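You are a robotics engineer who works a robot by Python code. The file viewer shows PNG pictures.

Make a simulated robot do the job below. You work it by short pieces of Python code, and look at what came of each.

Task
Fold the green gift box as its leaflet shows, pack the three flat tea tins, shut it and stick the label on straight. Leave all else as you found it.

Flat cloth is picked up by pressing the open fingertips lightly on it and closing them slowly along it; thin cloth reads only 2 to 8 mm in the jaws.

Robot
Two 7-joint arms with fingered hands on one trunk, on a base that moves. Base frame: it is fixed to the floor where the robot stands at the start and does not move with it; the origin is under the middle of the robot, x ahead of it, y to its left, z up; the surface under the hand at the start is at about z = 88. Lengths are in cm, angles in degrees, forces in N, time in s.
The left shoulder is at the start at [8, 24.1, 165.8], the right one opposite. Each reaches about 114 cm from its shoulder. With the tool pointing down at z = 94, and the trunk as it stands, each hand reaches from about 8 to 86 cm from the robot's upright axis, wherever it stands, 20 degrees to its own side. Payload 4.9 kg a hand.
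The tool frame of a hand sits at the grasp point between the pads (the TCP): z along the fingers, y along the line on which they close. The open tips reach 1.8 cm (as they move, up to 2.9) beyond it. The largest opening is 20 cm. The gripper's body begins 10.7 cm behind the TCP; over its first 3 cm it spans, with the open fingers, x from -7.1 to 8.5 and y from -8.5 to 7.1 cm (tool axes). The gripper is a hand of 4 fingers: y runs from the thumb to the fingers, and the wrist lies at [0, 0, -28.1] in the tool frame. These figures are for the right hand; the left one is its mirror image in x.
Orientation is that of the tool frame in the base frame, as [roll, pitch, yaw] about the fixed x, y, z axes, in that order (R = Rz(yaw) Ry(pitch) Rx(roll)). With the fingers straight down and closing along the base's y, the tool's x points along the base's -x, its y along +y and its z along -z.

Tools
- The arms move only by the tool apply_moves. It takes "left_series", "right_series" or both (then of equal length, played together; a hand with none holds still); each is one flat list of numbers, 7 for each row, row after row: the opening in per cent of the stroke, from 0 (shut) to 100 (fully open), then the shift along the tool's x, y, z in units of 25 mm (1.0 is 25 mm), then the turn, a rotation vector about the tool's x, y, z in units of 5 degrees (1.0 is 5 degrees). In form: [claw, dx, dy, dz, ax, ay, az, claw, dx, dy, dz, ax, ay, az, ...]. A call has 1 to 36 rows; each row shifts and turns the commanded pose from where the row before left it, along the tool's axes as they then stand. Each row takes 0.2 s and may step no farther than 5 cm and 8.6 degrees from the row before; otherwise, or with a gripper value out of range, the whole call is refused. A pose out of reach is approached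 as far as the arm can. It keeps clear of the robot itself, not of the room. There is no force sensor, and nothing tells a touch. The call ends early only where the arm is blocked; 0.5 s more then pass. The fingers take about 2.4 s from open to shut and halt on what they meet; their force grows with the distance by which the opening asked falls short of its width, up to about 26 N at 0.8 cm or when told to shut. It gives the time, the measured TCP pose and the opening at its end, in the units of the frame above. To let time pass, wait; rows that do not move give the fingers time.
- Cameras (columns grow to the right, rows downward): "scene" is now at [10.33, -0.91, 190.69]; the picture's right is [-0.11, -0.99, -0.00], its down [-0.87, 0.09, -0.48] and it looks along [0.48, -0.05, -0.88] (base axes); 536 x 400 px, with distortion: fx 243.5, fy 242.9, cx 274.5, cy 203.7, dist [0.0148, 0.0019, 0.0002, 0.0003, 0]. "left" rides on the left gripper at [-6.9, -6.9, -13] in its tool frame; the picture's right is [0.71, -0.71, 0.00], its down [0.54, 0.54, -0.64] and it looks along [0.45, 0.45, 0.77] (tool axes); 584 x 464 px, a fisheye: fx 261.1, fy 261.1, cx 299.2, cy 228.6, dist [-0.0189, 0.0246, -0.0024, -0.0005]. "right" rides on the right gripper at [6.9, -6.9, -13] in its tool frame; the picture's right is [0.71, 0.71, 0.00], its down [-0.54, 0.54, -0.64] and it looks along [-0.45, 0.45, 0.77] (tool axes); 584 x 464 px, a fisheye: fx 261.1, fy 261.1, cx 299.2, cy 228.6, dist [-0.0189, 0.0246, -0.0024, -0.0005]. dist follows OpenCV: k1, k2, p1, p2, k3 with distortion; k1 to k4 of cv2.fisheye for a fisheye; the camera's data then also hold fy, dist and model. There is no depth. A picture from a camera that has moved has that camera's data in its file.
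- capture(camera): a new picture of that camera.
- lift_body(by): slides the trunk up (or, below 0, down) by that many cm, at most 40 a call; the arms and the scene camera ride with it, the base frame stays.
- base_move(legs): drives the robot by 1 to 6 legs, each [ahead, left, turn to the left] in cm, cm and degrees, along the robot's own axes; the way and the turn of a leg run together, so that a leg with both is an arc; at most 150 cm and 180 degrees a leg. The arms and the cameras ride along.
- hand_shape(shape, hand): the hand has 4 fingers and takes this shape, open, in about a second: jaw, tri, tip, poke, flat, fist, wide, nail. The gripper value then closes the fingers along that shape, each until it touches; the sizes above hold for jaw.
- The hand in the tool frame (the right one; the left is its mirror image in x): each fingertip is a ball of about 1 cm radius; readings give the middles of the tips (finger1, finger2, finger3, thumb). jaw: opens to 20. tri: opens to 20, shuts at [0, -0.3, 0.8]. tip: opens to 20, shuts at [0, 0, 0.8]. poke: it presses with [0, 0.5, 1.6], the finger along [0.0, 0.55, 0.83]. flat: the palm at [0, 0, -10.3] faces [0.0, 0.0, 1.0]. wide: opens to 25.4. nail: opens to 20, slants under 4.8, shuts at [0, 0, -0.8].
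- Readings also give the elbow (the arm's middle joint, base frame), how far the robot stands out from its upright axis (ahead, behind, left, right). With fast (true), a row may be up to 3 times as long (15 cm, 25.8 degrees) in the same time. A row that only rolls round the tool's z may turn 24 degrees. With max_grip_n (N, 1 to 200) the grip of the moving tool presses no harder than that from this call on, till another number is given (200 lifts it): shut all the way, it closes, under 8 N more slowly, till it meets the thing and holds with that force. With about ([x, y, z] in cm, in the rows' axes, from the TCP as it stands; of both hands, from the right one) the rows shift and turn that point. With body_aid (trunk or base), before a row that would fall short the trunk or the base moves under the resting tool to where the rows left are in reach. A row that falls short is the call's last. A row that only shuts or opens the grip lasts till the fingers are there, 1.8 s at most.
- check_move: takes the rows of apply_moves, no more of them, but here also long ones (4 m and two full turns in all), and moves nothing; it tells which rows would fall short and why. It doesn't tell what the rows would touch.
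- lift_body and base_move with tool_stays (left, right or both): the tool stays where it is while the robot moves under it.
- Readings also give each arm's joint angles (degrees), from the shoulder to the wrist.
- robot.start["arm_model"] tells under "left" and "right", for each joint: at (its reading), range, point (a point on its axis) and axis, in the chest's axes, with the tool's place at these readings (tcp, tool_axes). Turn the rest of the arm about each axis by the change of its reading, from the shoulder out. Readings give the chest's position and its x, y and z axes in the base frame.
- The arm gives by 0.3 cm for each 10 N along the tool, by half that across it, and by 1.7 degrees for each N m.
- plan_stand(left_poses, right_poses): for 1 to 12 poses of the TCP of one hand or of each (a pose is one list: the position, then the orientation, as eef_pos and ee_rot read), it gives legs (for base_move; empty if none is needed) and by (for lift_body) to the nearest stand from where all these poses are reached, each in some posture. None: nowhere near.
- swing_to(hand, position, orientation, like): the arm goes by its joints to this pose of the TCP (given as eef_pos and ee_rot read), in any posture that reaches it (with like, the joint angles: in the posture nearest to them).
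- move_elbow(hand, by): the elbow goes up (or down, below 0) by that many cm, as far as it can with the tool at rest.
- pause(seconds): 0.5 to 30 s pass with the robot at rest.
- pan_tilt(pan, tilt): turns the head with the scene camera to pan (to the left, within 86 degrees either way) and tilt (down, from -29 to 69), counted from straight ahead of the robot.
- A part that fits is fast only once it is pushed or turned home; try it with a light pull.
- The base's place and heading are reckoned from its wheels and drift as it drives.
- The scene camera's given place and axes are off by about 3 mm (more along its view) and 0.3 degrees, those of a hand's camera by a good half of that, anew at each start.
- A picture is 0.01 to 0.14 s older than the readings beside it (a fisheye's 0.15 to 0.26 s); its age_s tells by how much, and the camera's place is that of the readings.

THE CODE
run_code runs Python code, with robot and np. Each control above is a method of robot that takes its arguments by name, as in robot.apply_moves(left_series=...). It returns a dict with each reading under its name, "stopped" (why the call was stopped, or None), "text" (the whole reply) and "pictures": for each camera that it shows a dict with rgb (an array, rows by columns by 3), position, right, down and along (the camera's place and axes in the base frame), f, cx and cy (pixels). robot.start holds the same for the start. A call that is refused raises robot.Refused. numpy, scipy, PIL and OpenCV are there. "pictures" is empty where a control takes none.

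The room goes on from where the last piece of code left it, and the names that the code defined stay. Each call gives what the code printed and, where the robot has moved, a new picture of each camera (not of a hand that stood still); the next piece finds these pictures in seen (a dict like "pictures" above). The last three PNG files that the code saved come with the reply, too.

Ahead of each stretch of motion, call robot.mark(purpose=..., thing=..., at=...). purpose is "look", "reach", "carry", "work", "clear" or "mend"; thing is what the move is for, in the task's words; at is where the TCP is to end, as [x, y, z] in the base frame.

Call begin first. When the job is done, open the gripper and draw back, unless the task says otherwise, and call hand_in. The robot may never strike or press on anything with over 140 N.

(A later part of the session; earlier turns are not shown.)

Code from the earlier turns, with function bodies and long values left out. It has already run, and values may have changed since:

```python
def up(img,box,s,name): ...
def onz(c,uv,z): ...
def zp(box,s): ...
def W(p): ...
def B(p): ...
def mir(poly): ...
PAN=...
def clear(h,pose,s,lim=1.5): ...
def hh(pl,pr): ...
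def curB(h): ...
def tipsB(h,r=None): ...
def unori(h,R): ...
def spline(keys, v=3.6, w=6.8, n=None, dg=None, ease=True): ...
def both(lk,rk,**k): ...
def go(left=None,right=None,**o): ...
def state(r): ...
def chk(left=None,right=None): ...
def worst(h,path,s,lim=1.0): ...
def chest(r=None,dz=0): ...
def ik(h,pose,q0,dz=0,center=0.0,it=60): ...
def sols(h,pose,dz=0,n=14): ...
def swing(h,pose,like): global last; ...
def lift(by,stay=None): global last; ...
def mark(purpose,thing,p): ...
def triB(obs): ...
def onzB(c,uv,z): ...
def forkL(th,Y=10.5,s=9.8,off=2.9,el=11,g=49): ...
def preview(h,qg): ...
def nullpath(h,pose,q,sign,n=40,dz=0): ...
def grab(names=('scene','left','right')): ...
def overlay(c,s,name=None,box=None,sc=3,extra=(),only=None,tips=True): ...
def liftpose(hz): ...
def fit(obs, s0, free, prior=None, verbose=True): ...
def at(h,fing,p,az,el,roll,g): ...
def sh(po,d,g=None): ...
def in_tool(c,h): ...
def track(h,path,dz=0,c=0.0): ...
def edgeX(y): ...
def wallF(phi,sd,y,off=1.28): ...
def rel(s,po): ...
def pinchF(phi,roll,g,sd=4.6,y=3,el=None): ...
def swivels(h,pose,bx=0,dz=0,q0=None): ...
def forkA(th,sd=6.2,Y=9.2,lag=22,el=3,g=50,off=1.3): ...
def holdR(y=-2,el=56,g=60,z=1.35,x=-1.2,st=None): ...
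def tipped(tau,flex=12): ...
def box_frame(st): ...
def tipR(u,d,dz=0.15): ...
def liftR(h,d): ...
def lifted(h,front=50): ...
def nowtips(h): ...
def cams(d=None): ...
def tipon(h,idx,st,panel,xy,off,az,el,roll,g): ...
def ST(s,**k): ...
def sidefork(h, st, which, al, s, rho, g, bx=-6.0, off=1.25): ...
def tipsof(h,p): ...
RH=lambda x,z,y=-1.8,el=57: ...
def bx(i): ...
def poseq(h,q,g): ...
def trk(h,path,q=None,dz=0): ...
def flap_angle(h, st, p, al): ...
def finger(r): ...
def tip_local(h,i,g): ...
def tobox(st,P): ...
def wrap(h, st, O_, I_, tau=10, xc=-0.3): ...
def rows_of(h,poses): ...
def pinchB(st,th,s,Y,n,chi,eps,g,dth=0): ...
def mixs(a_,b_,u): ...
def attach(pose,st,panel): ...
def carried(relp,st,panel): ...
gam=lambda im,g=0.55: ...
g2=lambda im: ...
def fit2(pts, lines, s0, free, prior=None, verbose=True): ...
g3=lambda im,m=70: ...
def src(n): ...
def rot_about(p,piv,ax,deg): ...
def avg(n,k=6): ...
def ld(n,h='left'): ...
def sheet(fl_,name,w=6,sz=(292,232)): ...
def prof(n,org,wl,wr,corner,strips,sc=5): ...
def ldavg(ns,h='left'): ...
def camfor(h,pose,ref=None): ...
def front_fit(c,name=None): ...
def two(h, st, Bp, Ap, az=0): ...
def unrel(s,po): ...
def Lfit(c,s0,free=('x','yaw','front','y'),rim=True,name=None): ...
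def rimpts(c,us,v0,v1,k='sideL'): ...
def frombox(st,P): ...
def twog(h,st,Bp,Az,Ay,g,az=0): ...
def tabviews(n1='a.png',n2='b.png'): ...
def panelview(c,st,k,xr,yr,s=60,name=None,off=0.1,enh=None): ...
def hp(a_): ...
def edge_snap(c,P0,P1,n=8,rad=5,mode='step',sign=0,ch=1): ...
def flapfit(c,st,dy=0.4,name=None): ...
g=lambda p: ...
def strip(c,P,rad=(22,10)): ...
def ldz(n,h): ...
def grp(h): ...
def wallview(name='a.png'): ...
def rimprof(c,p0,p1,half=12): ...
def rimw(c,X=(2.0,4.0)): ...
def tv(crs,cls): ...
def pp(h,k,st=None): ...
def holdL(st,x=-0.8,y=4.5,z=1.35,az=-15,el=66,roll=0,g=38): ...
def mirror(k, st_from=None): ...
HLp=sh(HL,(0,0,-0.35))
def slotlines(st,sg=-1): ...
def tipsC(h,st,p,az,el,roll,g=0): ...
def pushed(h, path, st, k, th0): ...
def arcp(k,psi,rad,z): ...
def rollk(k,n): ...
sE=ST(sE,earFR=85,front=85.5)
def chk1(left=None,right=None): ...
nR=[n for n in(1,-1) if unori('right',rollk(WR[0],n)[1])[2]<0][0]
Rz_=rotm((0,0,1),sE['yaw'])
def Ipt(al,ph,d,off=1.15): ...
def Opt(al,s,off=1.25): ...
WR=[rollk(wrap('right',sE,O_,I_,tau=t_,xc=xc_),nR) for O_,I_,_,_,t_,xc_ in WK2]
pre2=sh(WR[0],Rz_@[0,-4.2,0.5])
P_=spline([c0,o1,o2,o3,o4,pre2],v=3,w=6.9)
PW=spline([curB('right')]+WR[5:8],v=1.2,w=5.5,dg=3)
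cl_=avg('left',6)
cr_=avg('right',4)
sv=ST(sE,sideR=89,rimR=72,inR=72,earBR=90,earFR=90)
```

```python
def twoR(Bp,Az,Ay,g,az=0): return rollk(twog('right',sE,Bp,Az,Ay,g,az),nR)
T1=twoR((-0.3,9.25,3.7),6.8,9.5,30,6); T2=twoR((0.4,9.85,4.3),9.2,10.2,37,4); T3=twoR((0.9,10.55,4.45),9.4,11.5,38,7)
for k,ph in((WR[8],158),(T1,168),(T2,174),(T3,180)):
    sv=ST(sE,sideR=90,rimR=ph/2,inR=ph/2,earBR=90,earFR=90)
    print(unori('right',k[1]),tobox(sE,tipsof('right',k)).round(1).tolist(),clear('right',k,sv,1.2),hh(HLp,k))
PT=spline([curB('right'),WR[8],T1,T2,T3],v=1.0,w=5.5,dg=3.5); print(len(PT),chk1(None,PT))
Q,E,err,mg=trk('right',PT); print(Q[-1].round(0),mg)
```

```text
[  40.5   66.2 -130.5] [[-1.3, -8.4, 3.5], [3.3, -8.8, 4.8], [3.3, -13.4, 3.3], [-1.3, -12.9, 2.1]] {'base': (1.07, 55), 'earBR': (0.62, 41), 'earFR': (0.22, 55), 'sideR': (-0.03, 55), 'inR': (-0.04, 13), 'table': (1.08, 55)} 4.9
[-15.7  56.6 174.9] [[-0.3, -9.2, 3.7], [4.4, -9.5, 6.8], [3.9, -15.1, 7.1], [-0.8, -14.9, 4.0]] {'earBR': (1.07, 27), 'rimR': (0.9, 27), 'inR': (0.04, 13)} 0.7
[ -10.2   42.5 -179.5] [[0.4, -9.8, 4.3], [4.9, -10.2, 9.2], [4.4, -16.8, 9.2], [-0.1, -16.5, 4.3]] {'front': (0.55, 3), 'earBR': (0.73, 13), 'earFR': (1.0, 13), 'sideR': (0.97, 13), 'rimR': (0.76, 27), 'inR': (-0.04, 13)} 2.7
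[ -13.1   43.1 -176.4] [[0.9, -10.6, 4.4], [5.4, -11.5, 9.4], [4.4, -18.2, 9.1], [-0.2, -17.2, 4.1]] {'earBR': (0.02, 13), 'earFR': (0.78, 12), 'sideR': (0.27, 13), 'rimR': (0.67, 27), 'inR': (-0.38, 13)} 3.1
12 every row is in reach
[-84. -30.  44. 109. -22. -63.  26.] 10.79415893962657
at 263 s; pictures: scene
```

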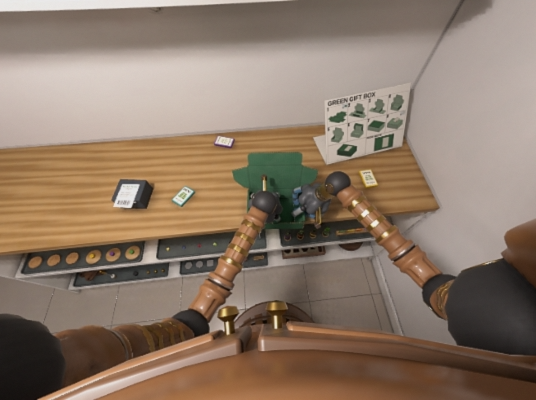

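```python
T1=twoR((-0.2,9.25,3.7),6.8,9.4,30,-8); T2=twoR((0.6,9.85,4.35),9.2,10.1,37,-1); T3=twoR((1.0,10.55,4.5),9.45,11.5,38,5)
PT=spline([curB('right'),WR[8],T1,T2,T3],v=1.0,w=5.0,dg=3.0); print(len(PT),chk1(None,PT),min(hh(HLp,k) for k in PT),worst('right',PT,ST(sE,sideR=90,rimR=90,inR=90,earBR=90,earFR=90),1.0))
r=go(None,PT+[T3]*2)
cl_=avg('left',8); cr_=avg('right',6); sv=ST(sE,sideR=90,rimR=90,inR=90,earBR=90,earFR=90)
overlay(dict(cr_,rgb=gam(cr_['rgb'],0.6)),sv,'a.png',sc=2)
up(gam(cl_['rgb'],0.45),(430,100,584,330),7,'b.png')
print(tobox(sE,tipsB('right')).round(2).tolist(),tobox(sE,tipsof('right',T3)).round(2).tolist())
```

```text
12 every row is in reach 3.3 {'earBR': (0.02, 13, 11), 'earFR': (0.13, 55, 1), 'sideR': (-0.12, 55, 1), 'inR': (-0.38, 13, 11), 'rimR': (0.59, 27, 7), 'front': (0.76, 3, 9)}
t 266.8 stopped None chest z 160.79
left [-6.49  1.11  3.17] [-5.3 65.4 -0.5] gap 4.77 err [ 0.18 -0.24  0.46] 0.7 elbow [-53.  26.  28.] q [-39.1, 2.8, 6.2, 93.5, -12.3, -74.6, 165.2]
right [ -7.51 -16.76   7.4 ] [ -10.2   43.3 -173.9] gap 7.65 err [-0.14  0.48  0.09] 1.0 elbow [-62. -36.  32.] q [-72.4, -27.0, 38.4, 110.6, -21.4, -58.6, 18.3]
[[0.7, -9.55, 4.39], [5.28, -11.07, 9.53], [4.37, -17.67, 9.01], [-0.04, -16.67, 4.1]] [[1.0, -10.55, 4.5], [5.55, -11.5, 9.45], [4.6, -18.21, 9.03], [0.06, -17.26, 4.08]]
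at 267 s; pictures: scene, right, a.png, b.png
```

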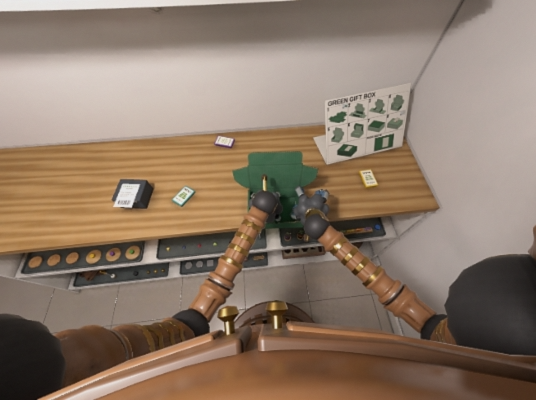

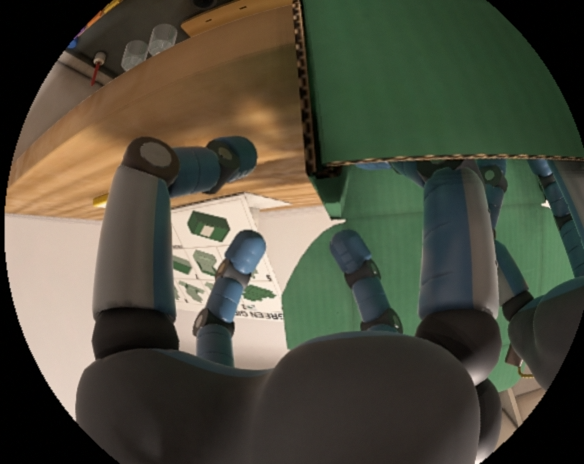

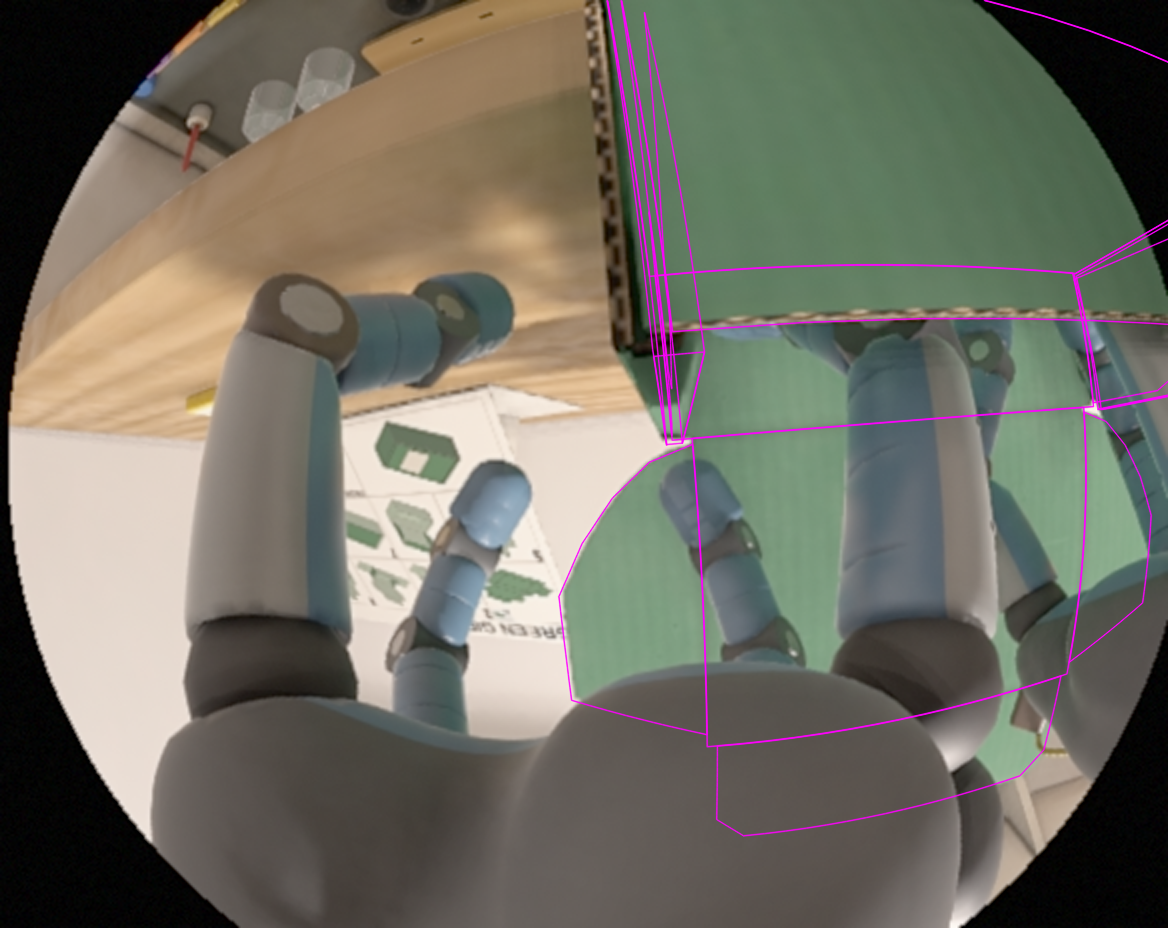

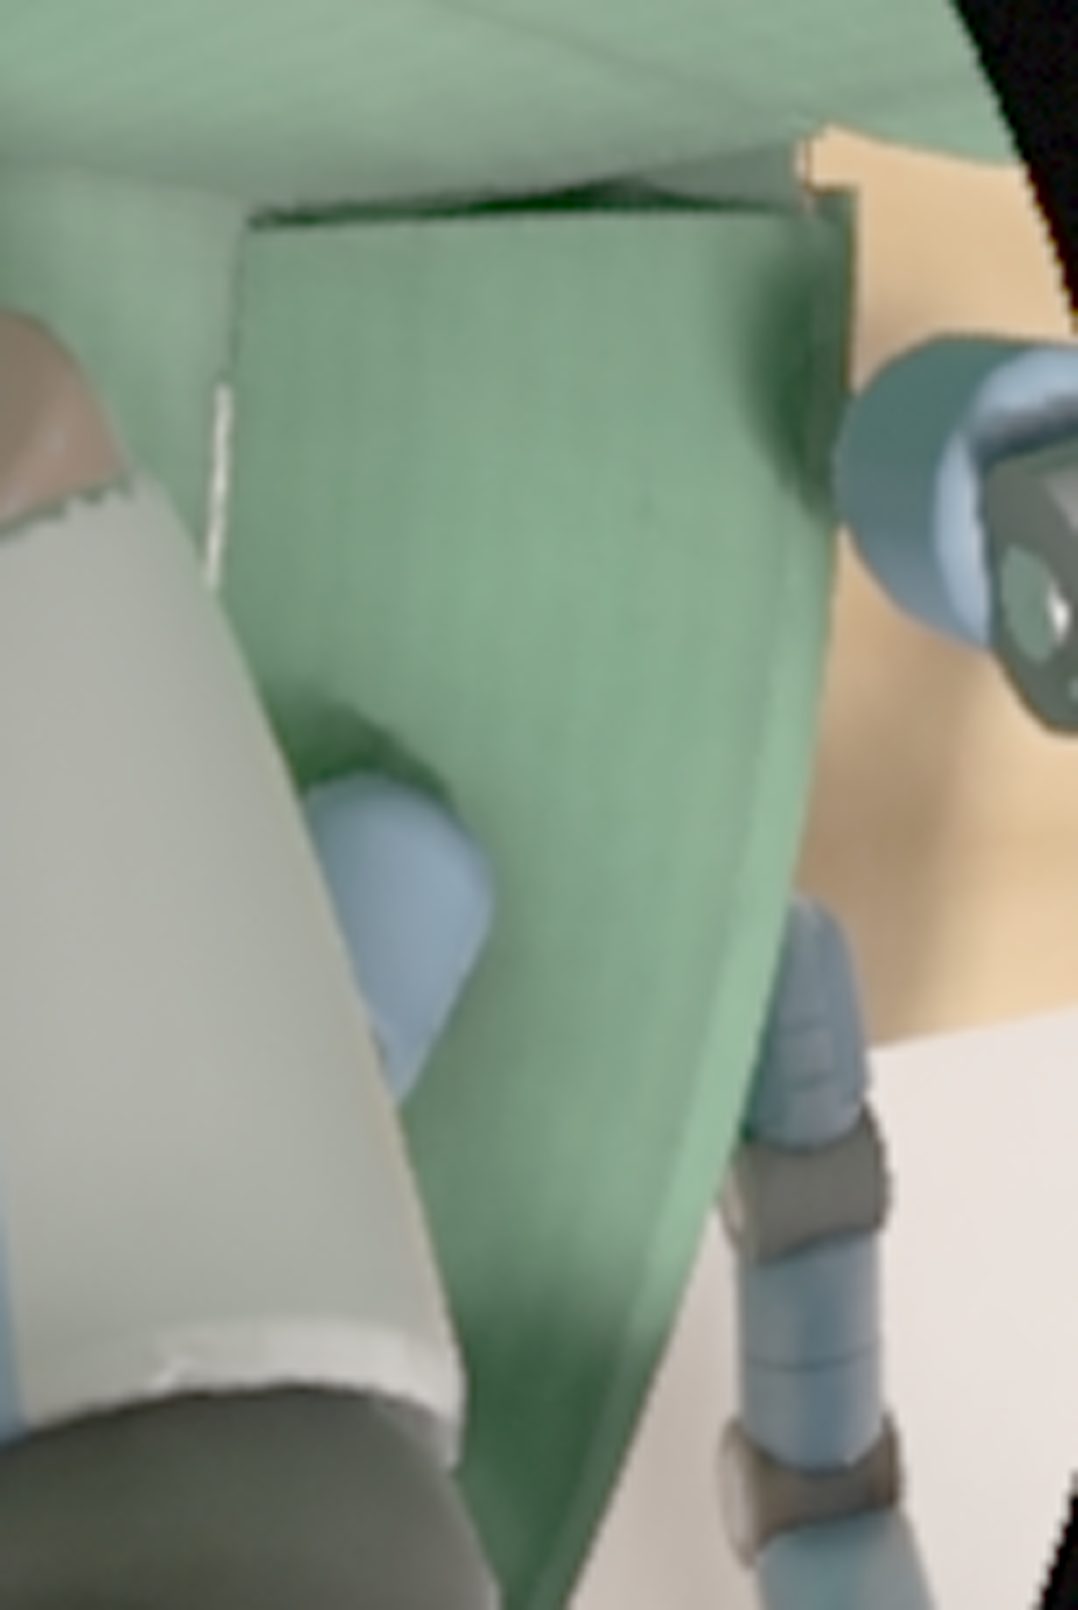

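```python
f7=zp((430,100),7)
def footY(c,uv,z=0.25): return tobox(sE,B(onz(c,uv,88+z))).round(2)
print(footY(cl_,f7(222,390)),footY(cl_,f7(212,585)))
cl0=cl_
T4=sh(T3,Rz_@[0,0.1,0.55])
r=go(None,spline([curB('right'),T4],n=3)+[T4]*2)
cl_=avg('left',8); cr_=avg('right',6)
overlay(dict(cr_,rgb=gam(cr_['rgb'],0.6)),sv,'a.png',sc=2)
up(gam(cl_['rgb'],0.45),(430,100,584,330),7,'b.png')
print(tobox(sE,tipsB('right')).round(2).tolist(),tobox(sE,tipsof('right',T4)).round(2).tolist())
```

```text
[ 5.99 -9.04  0.25] [ 3.67 -9.13  0.25]
t 268.2 stopped None chest z 160.72
left [-6.58  1.19  3.31] [-5.7 65.5 -0.8] gap 4.78 err [ 0.09 -0.16  0.6 ] 0.6 elbow [-53.  26.  28.] q [-39.1, 2.8, 6.2, 93.6, -12.0, -74.7, 165.1]
right [ -7.42 -16.7    7.73] [ -10.5   43.1 -174.2] gap 7.53 err [-0.06  0.44 -0.13] 0.7 elbow [-62. -36.  31.] q [-72.3, -26.8, 38.5, 111.0, -21.5, -59.2, 17.9]
[[0.96, -9.99, 4.85], [5.35, -11.0, 9.85], [4.45, -17.59, 9.36], [0.04, -16.61, 4.43]] [[1.0, -10.45, 5.05], [5.55, -11.4, 10.0], [4.6, -18.11, 9.58], [0.06, -17.16, 4.63]]
at 268 s; pictures: scene, right, a.png, b.png
```

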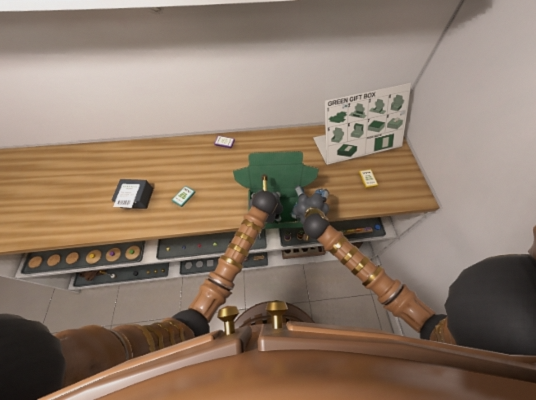

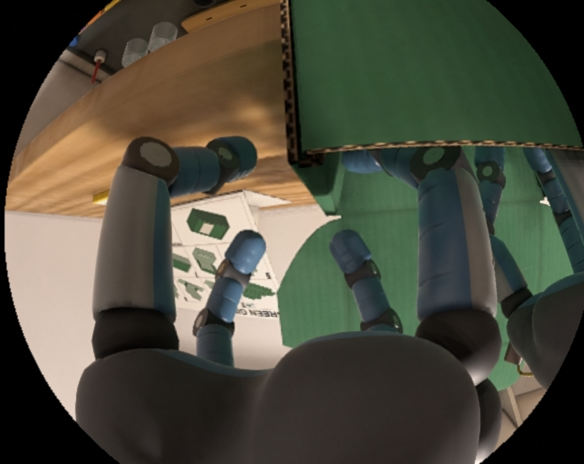

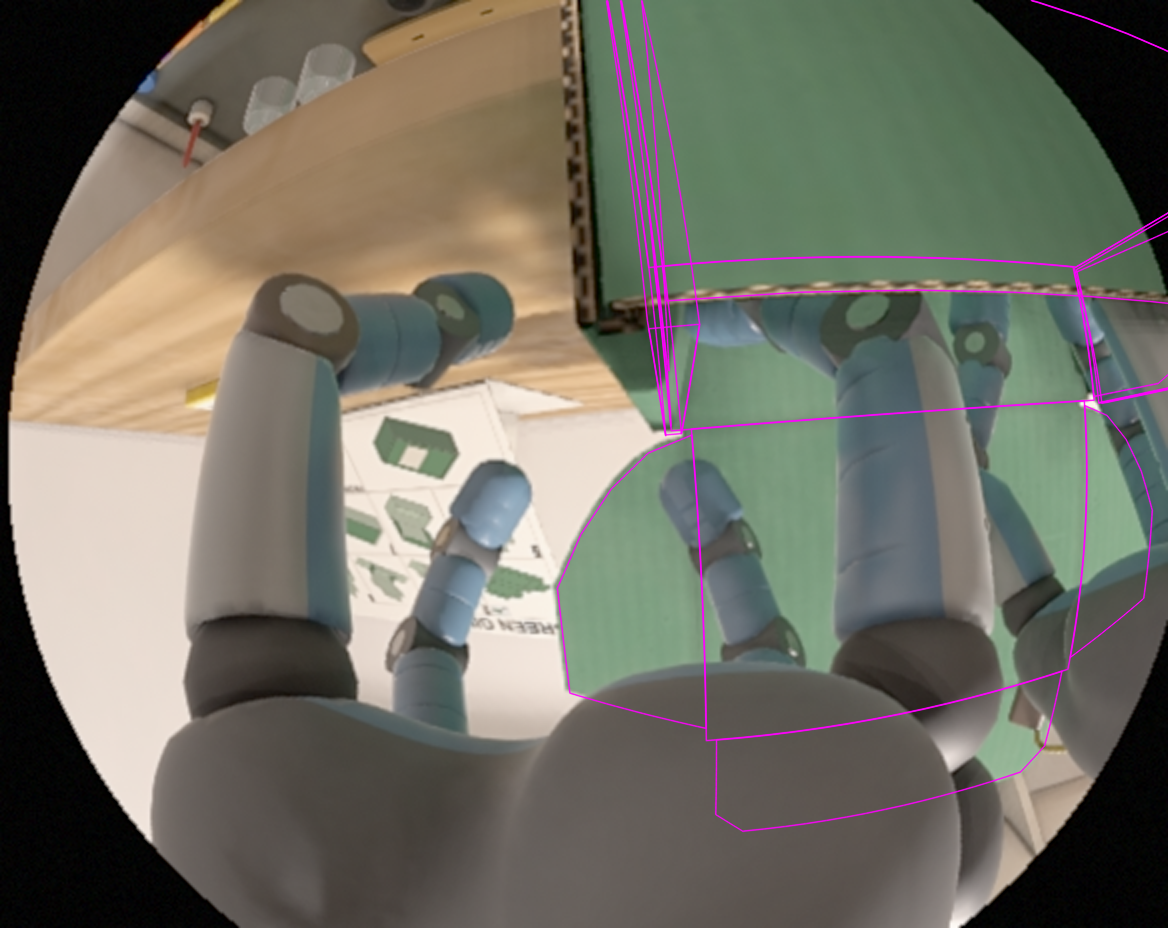

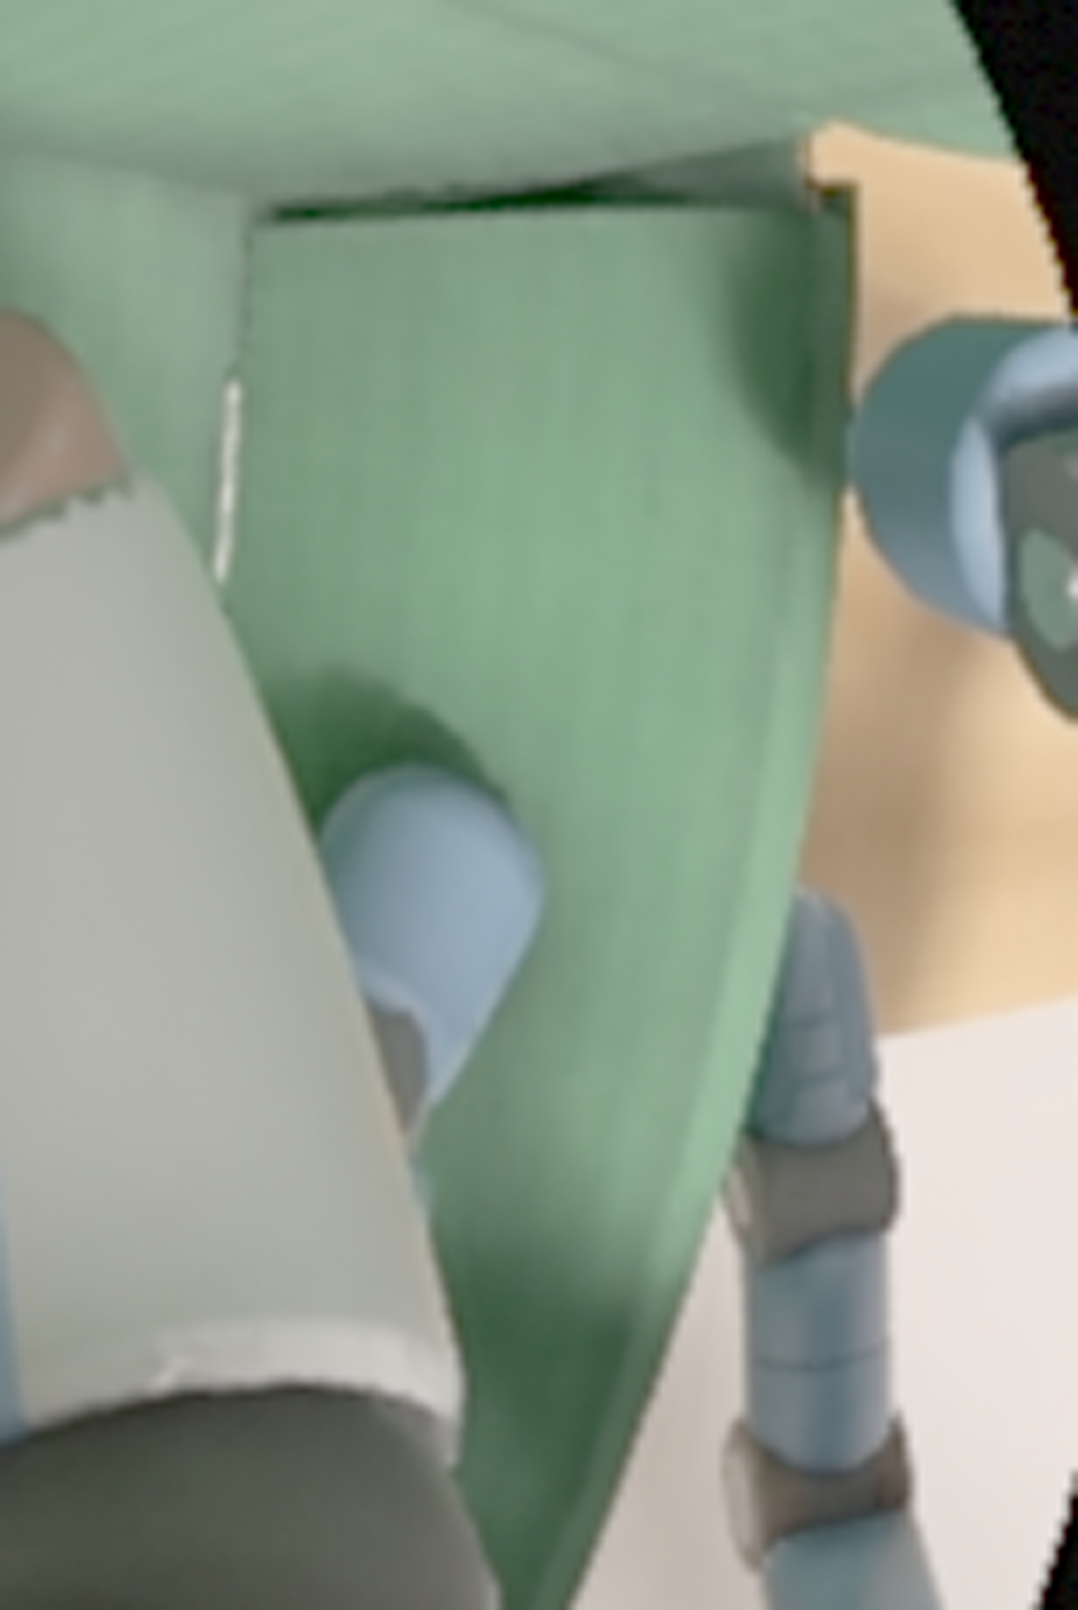

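```python
PAN['sideL']=('base',[(-7.75,11.9),(7.75,11.9),(7.75,19.22),(-7.75,19.22)],(0,11.9),(1,0,0)); PAN['sideR']=('base',mir(PAN['sideL'][1]),(0,-11.9),(-1,0,0))
rim_=[(-7.4,19.22),(7.4,19.22),(7.4,19.86),(-7.4,19.86)]; in_=[(-7.4,19.86),(7.4,19.86),(7.03,26.91),(-7.03,26.91)]
PAN['rimL']=('sideL',rim_,(0,19.22),(1,0,0)); PAN['rimR']=('sideR',mir(rim_),(0,-19.22),(-1,0,0))
PAN['inL']=('rimL',in_,(0,19.86),(1,0,0)); PAN['inR']=('rimR',mir(in_),(0,-19.86),(-1,0,0))
sv=ST(sE,sideR=88,rimR=90,inR=72,earBR=90,earFR=90,z=0.02,x=-7.6,y=-2.8,yaw=-7.2)
overlay(dict(cl_,rgb=gam(cl_['rgb'],0.45)),sv,'a.png',sc=2)
overlay(dict(cl_,rgb=gam(cl_['rgb'],0.45)),sv,'b.png',box=(430,100,584,330),sc=7,extra=slotlines(sv))
up(gam(cr_['rgb'],0.4),(260,110,380,240),10,'c.png')
```

```text
at 268 s; pictures: a.png, b.png, c.png
```

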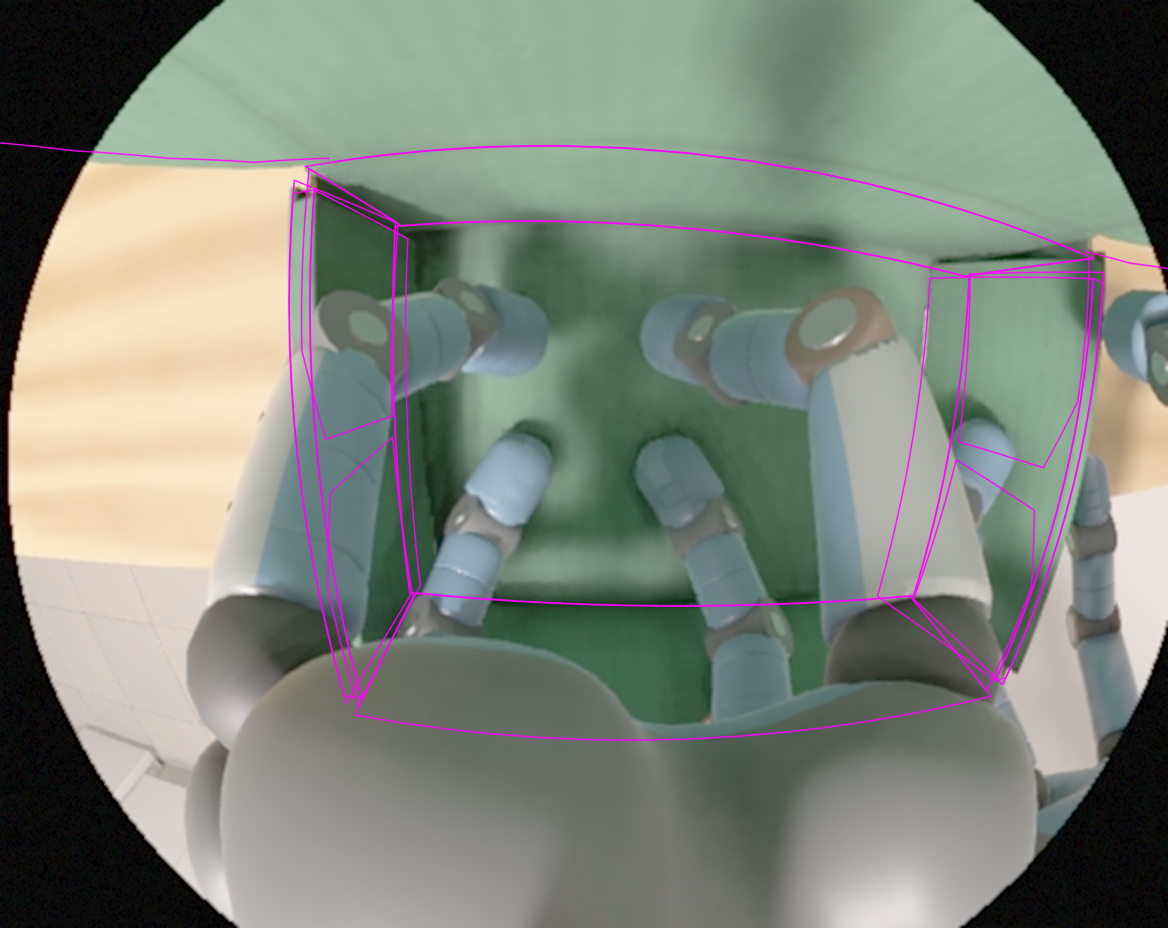

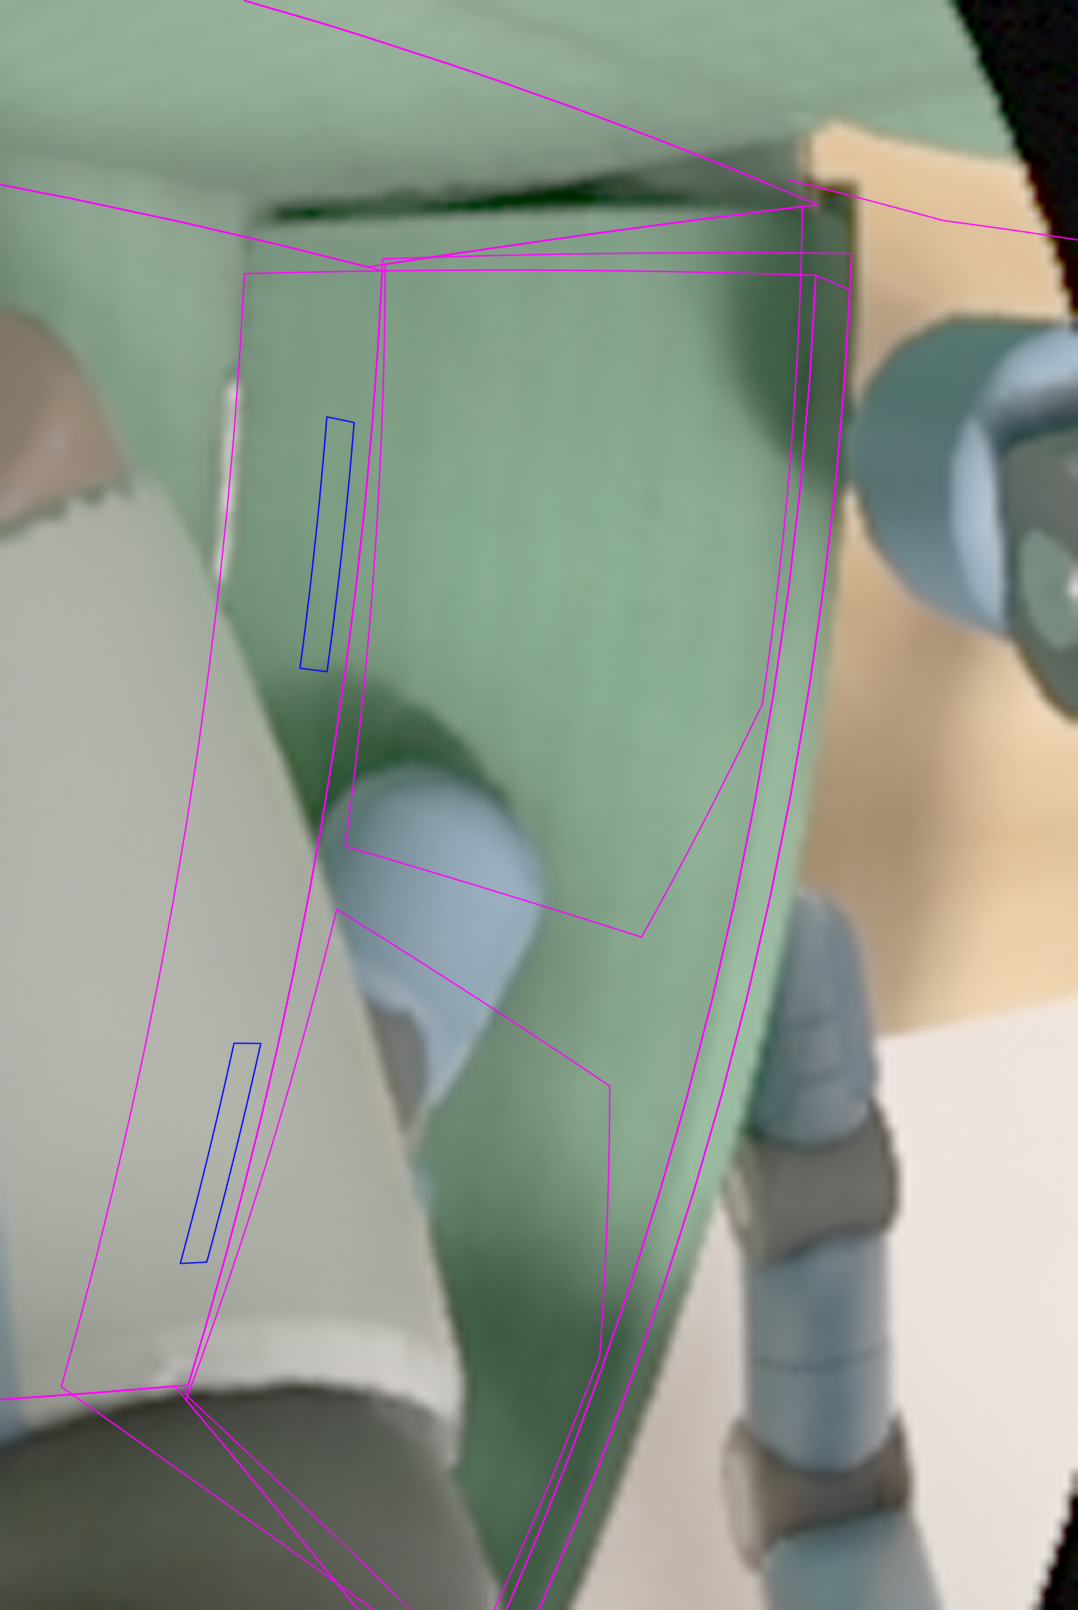

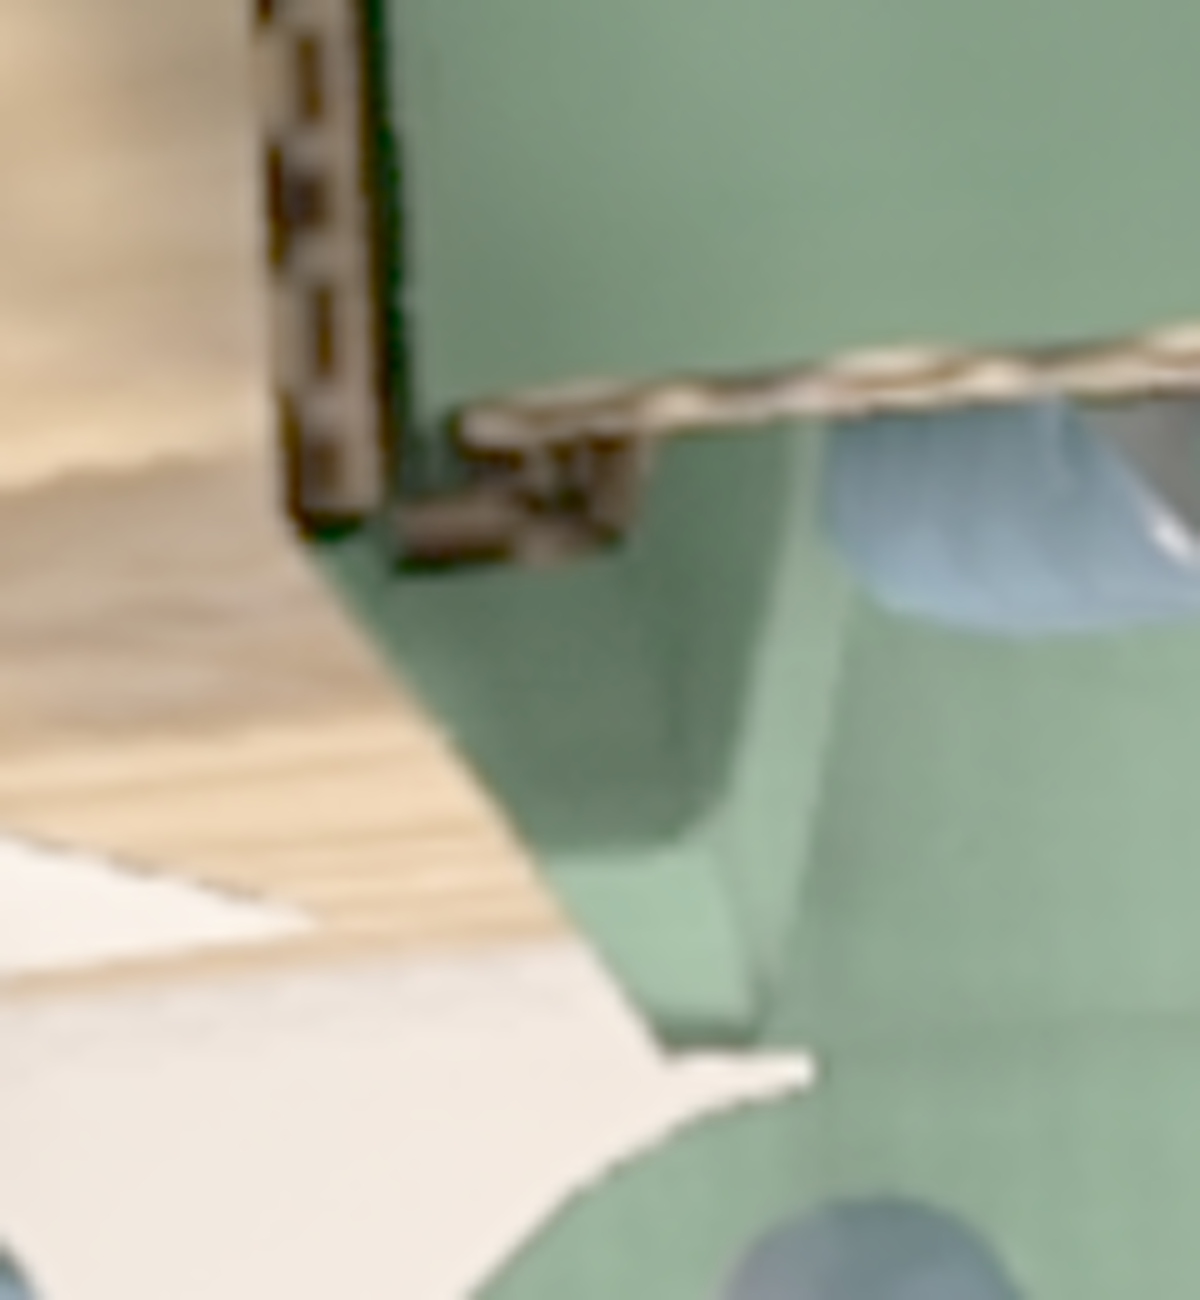

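```python
sF=ST(sE,y=sE['y']-0.25,yaw=-5.6,sideR=88,rimR=92,inR=70,earBR=90,earFR=90,z=0.02)
def wrapR(st,O_,I_,tau,xc): return rollk(wrap('right',st,O_,I_,tau=tau,xc=xc),nR)
U0=rollk(twog('right',sF,(0.5,9.2,4.2),8.4,9.6,35,-3),nR)
U1=wrapR(sF,(14.2,3.6),(8.7,4.2),25,1.4)
U2=wrapR(sF,(13.5,2.15),(8.2,2.6),12,1.0)
PU=spline([curB('right'),U0,U1,U2],v=1.2,w=5.5,dg=3.0)
print(len(PU),chk1(None,PU),[hh(HLp,k) for k in PU],worst('right',PU,sF,1.0),tobox(sF,tipsof('right',U2)).round(1).tolist(),U2[2])
```

```text
8 every row is in reach [3.4, 3.3, 3.1, 2.9, 2.8, 2.6, 2.4, 2.2] {'earBR': (0.82, 13, 0), 'inR': (-0.35, 13, 0), 'sideR': (0.42, 55, 7), 'earFR': (0.72, 55, 7), 'table': (0.6, 55, 7), 'base': (0.87, 13, 7)} [[-1.6, -8.2, 2.0], [3.6, -8.2, 3.2], [3.6, -13.5, 2.7], [-1.6, -13.5, 1.6]] 27.61150090065538
at 268 s; pictures: scene
```

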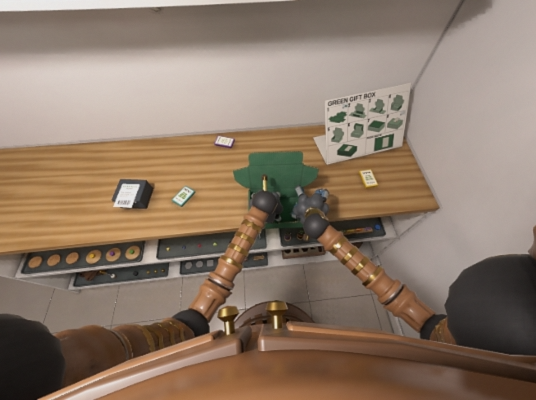

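```python
mark('work','right inner wall of the gift box',U2[0])
r=go(None,PU+[U2]*2)
cl_=avg('left',6); cr_=avg('right',6)
overlay(dict(cr_,rgb=gam(cr_['rgb'],0.55)),sF,'a.png',sc=2)
overlay(dict(cl_,rgb=gam(cl_['rgb'],0.45)),sF,'b.png',sc=2)
print(tobox(sF,tipsB('right')).round(2).tolist())
```

```text
t 270.8 stopped None chest z 160.84
left [-6.6   1.27  3.07] [-5.1 65.6 -0.2] gap 4.77 err [ 0.06 -0.08  0.36] 0.4 elbow [-53.  26.  28.] q [-39.1, 2.7, 6.2, 93.6, -12.2, -74.8, 165.0]
right [ -8.23 -13.93   3.13] [  17.3   77.2 -156.7] gap 5.63 err [-0.04  0.02 -0.02] 0.3 elbow [-54. -27.  29.] q [-93.5, -11.5, 77.5, 100.8, 11.3, -85.2, -22.3]
[[-2.0, -7.88, 1.83], [3.51, -8.17, 3.12], [3.6, -13.52, 2.67], [-1.59, -13.4, 1.55]]
at 271 s; pictures: scene, right, a.png, b.png
```

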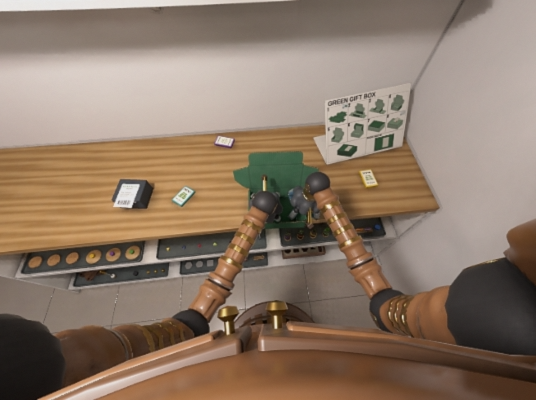

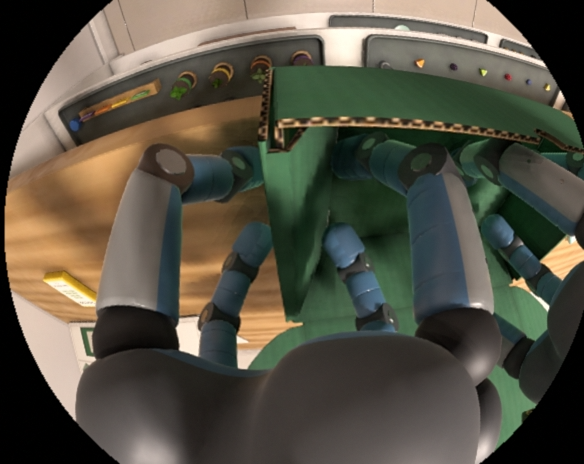

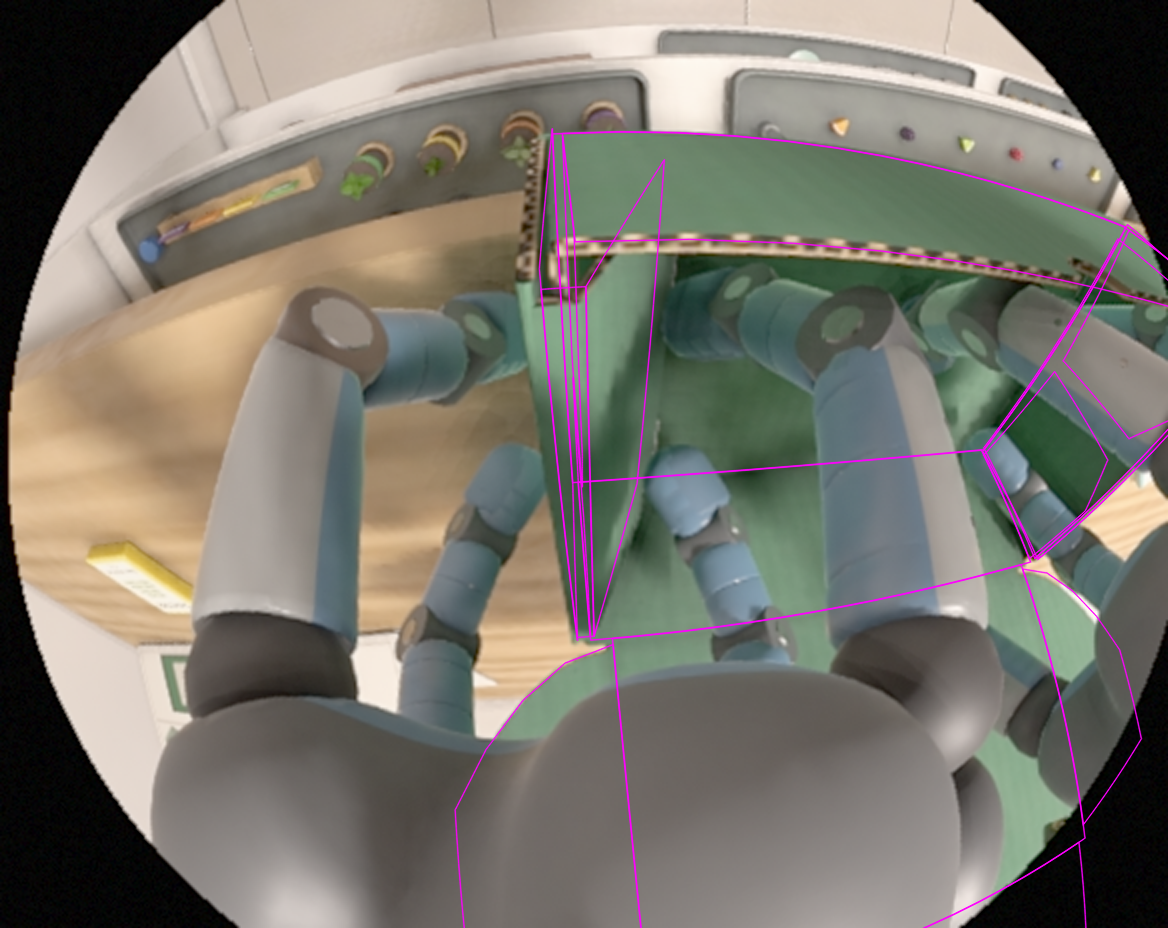

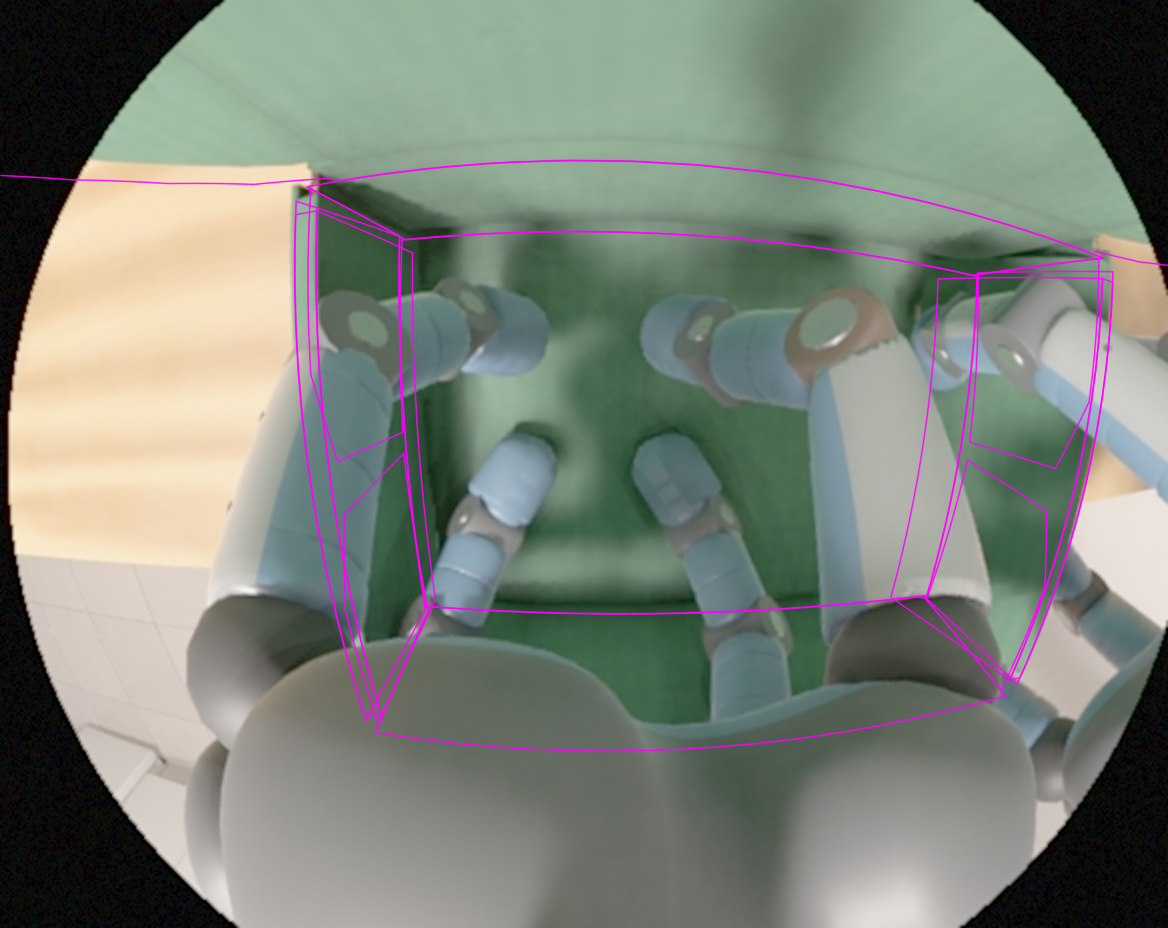

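```python
sF=ST(sF,x=sF['x']+0.2,y=sF['y']-0.1,yaw=-5.5)
U3=wrapR(sF,(13.1,2.0),(9.4,2.65),12,0.8); U4=wrapR(sF,(12.6,2.05),(10.5,2.65),12,0.7)
PU=spline([curB('right'),U3,U4],v=0.6,w=4,dg=4); print(len(PU),U3[2],U4[2],unori('right',U4[1]),chk1(None,PU))
r=go(None,PU+[U4]*4)
cl_=avg('left',6); cr_=avg('right',6)
sv=ST(sF,sideR=90,rimR=90,inR=90)
overlay(dict(cr_,rgb=gam(cr_['rgb'],0.5)),sv,'a.png',box=(180,40,420,340),sc=5)
overlay(dict(cl_,rgb=gam(cl_['rgb'],0.4)),None,'b.png',box=(430,100,584,330),sc=7)
print(tobox(sF,tipsB('right')).round(2).tolist())
```

```text
7 16.56360291827898 5.443445211480498 [  46.8   70.1 -126. ] every row is in reach
t 273.7 stopped None chest z 160.79
left [-6.61  1.3   3.08] [-5.  65.7 -0. ] gap 4.79 err [ 0.06 -0.05  0.37] 0.3 elbow [-53.  26.  28.] q [-39.1, 2.7, 6.2, 93.8, -12.3, -75.0, 164.9]
right [ -8.17 -14.76   3.09] [  45.4   70.4 -127.2] gap 4.16 err [ 0.18  0.11 -0.01] 0.5 elbow [-56. -28.  29.] q [-83.7, -13.4, 73.4, 100.6, 24.0, -80.3, -27.0]
[[-0.3, -10.26, 3.17], [1.61, -10.42, 3.52], [1.57, -12.95, 2.91], [-0.38, -12.7, 2.55]]
at 274 s; pictures: scene, right, a.png, b.png
```

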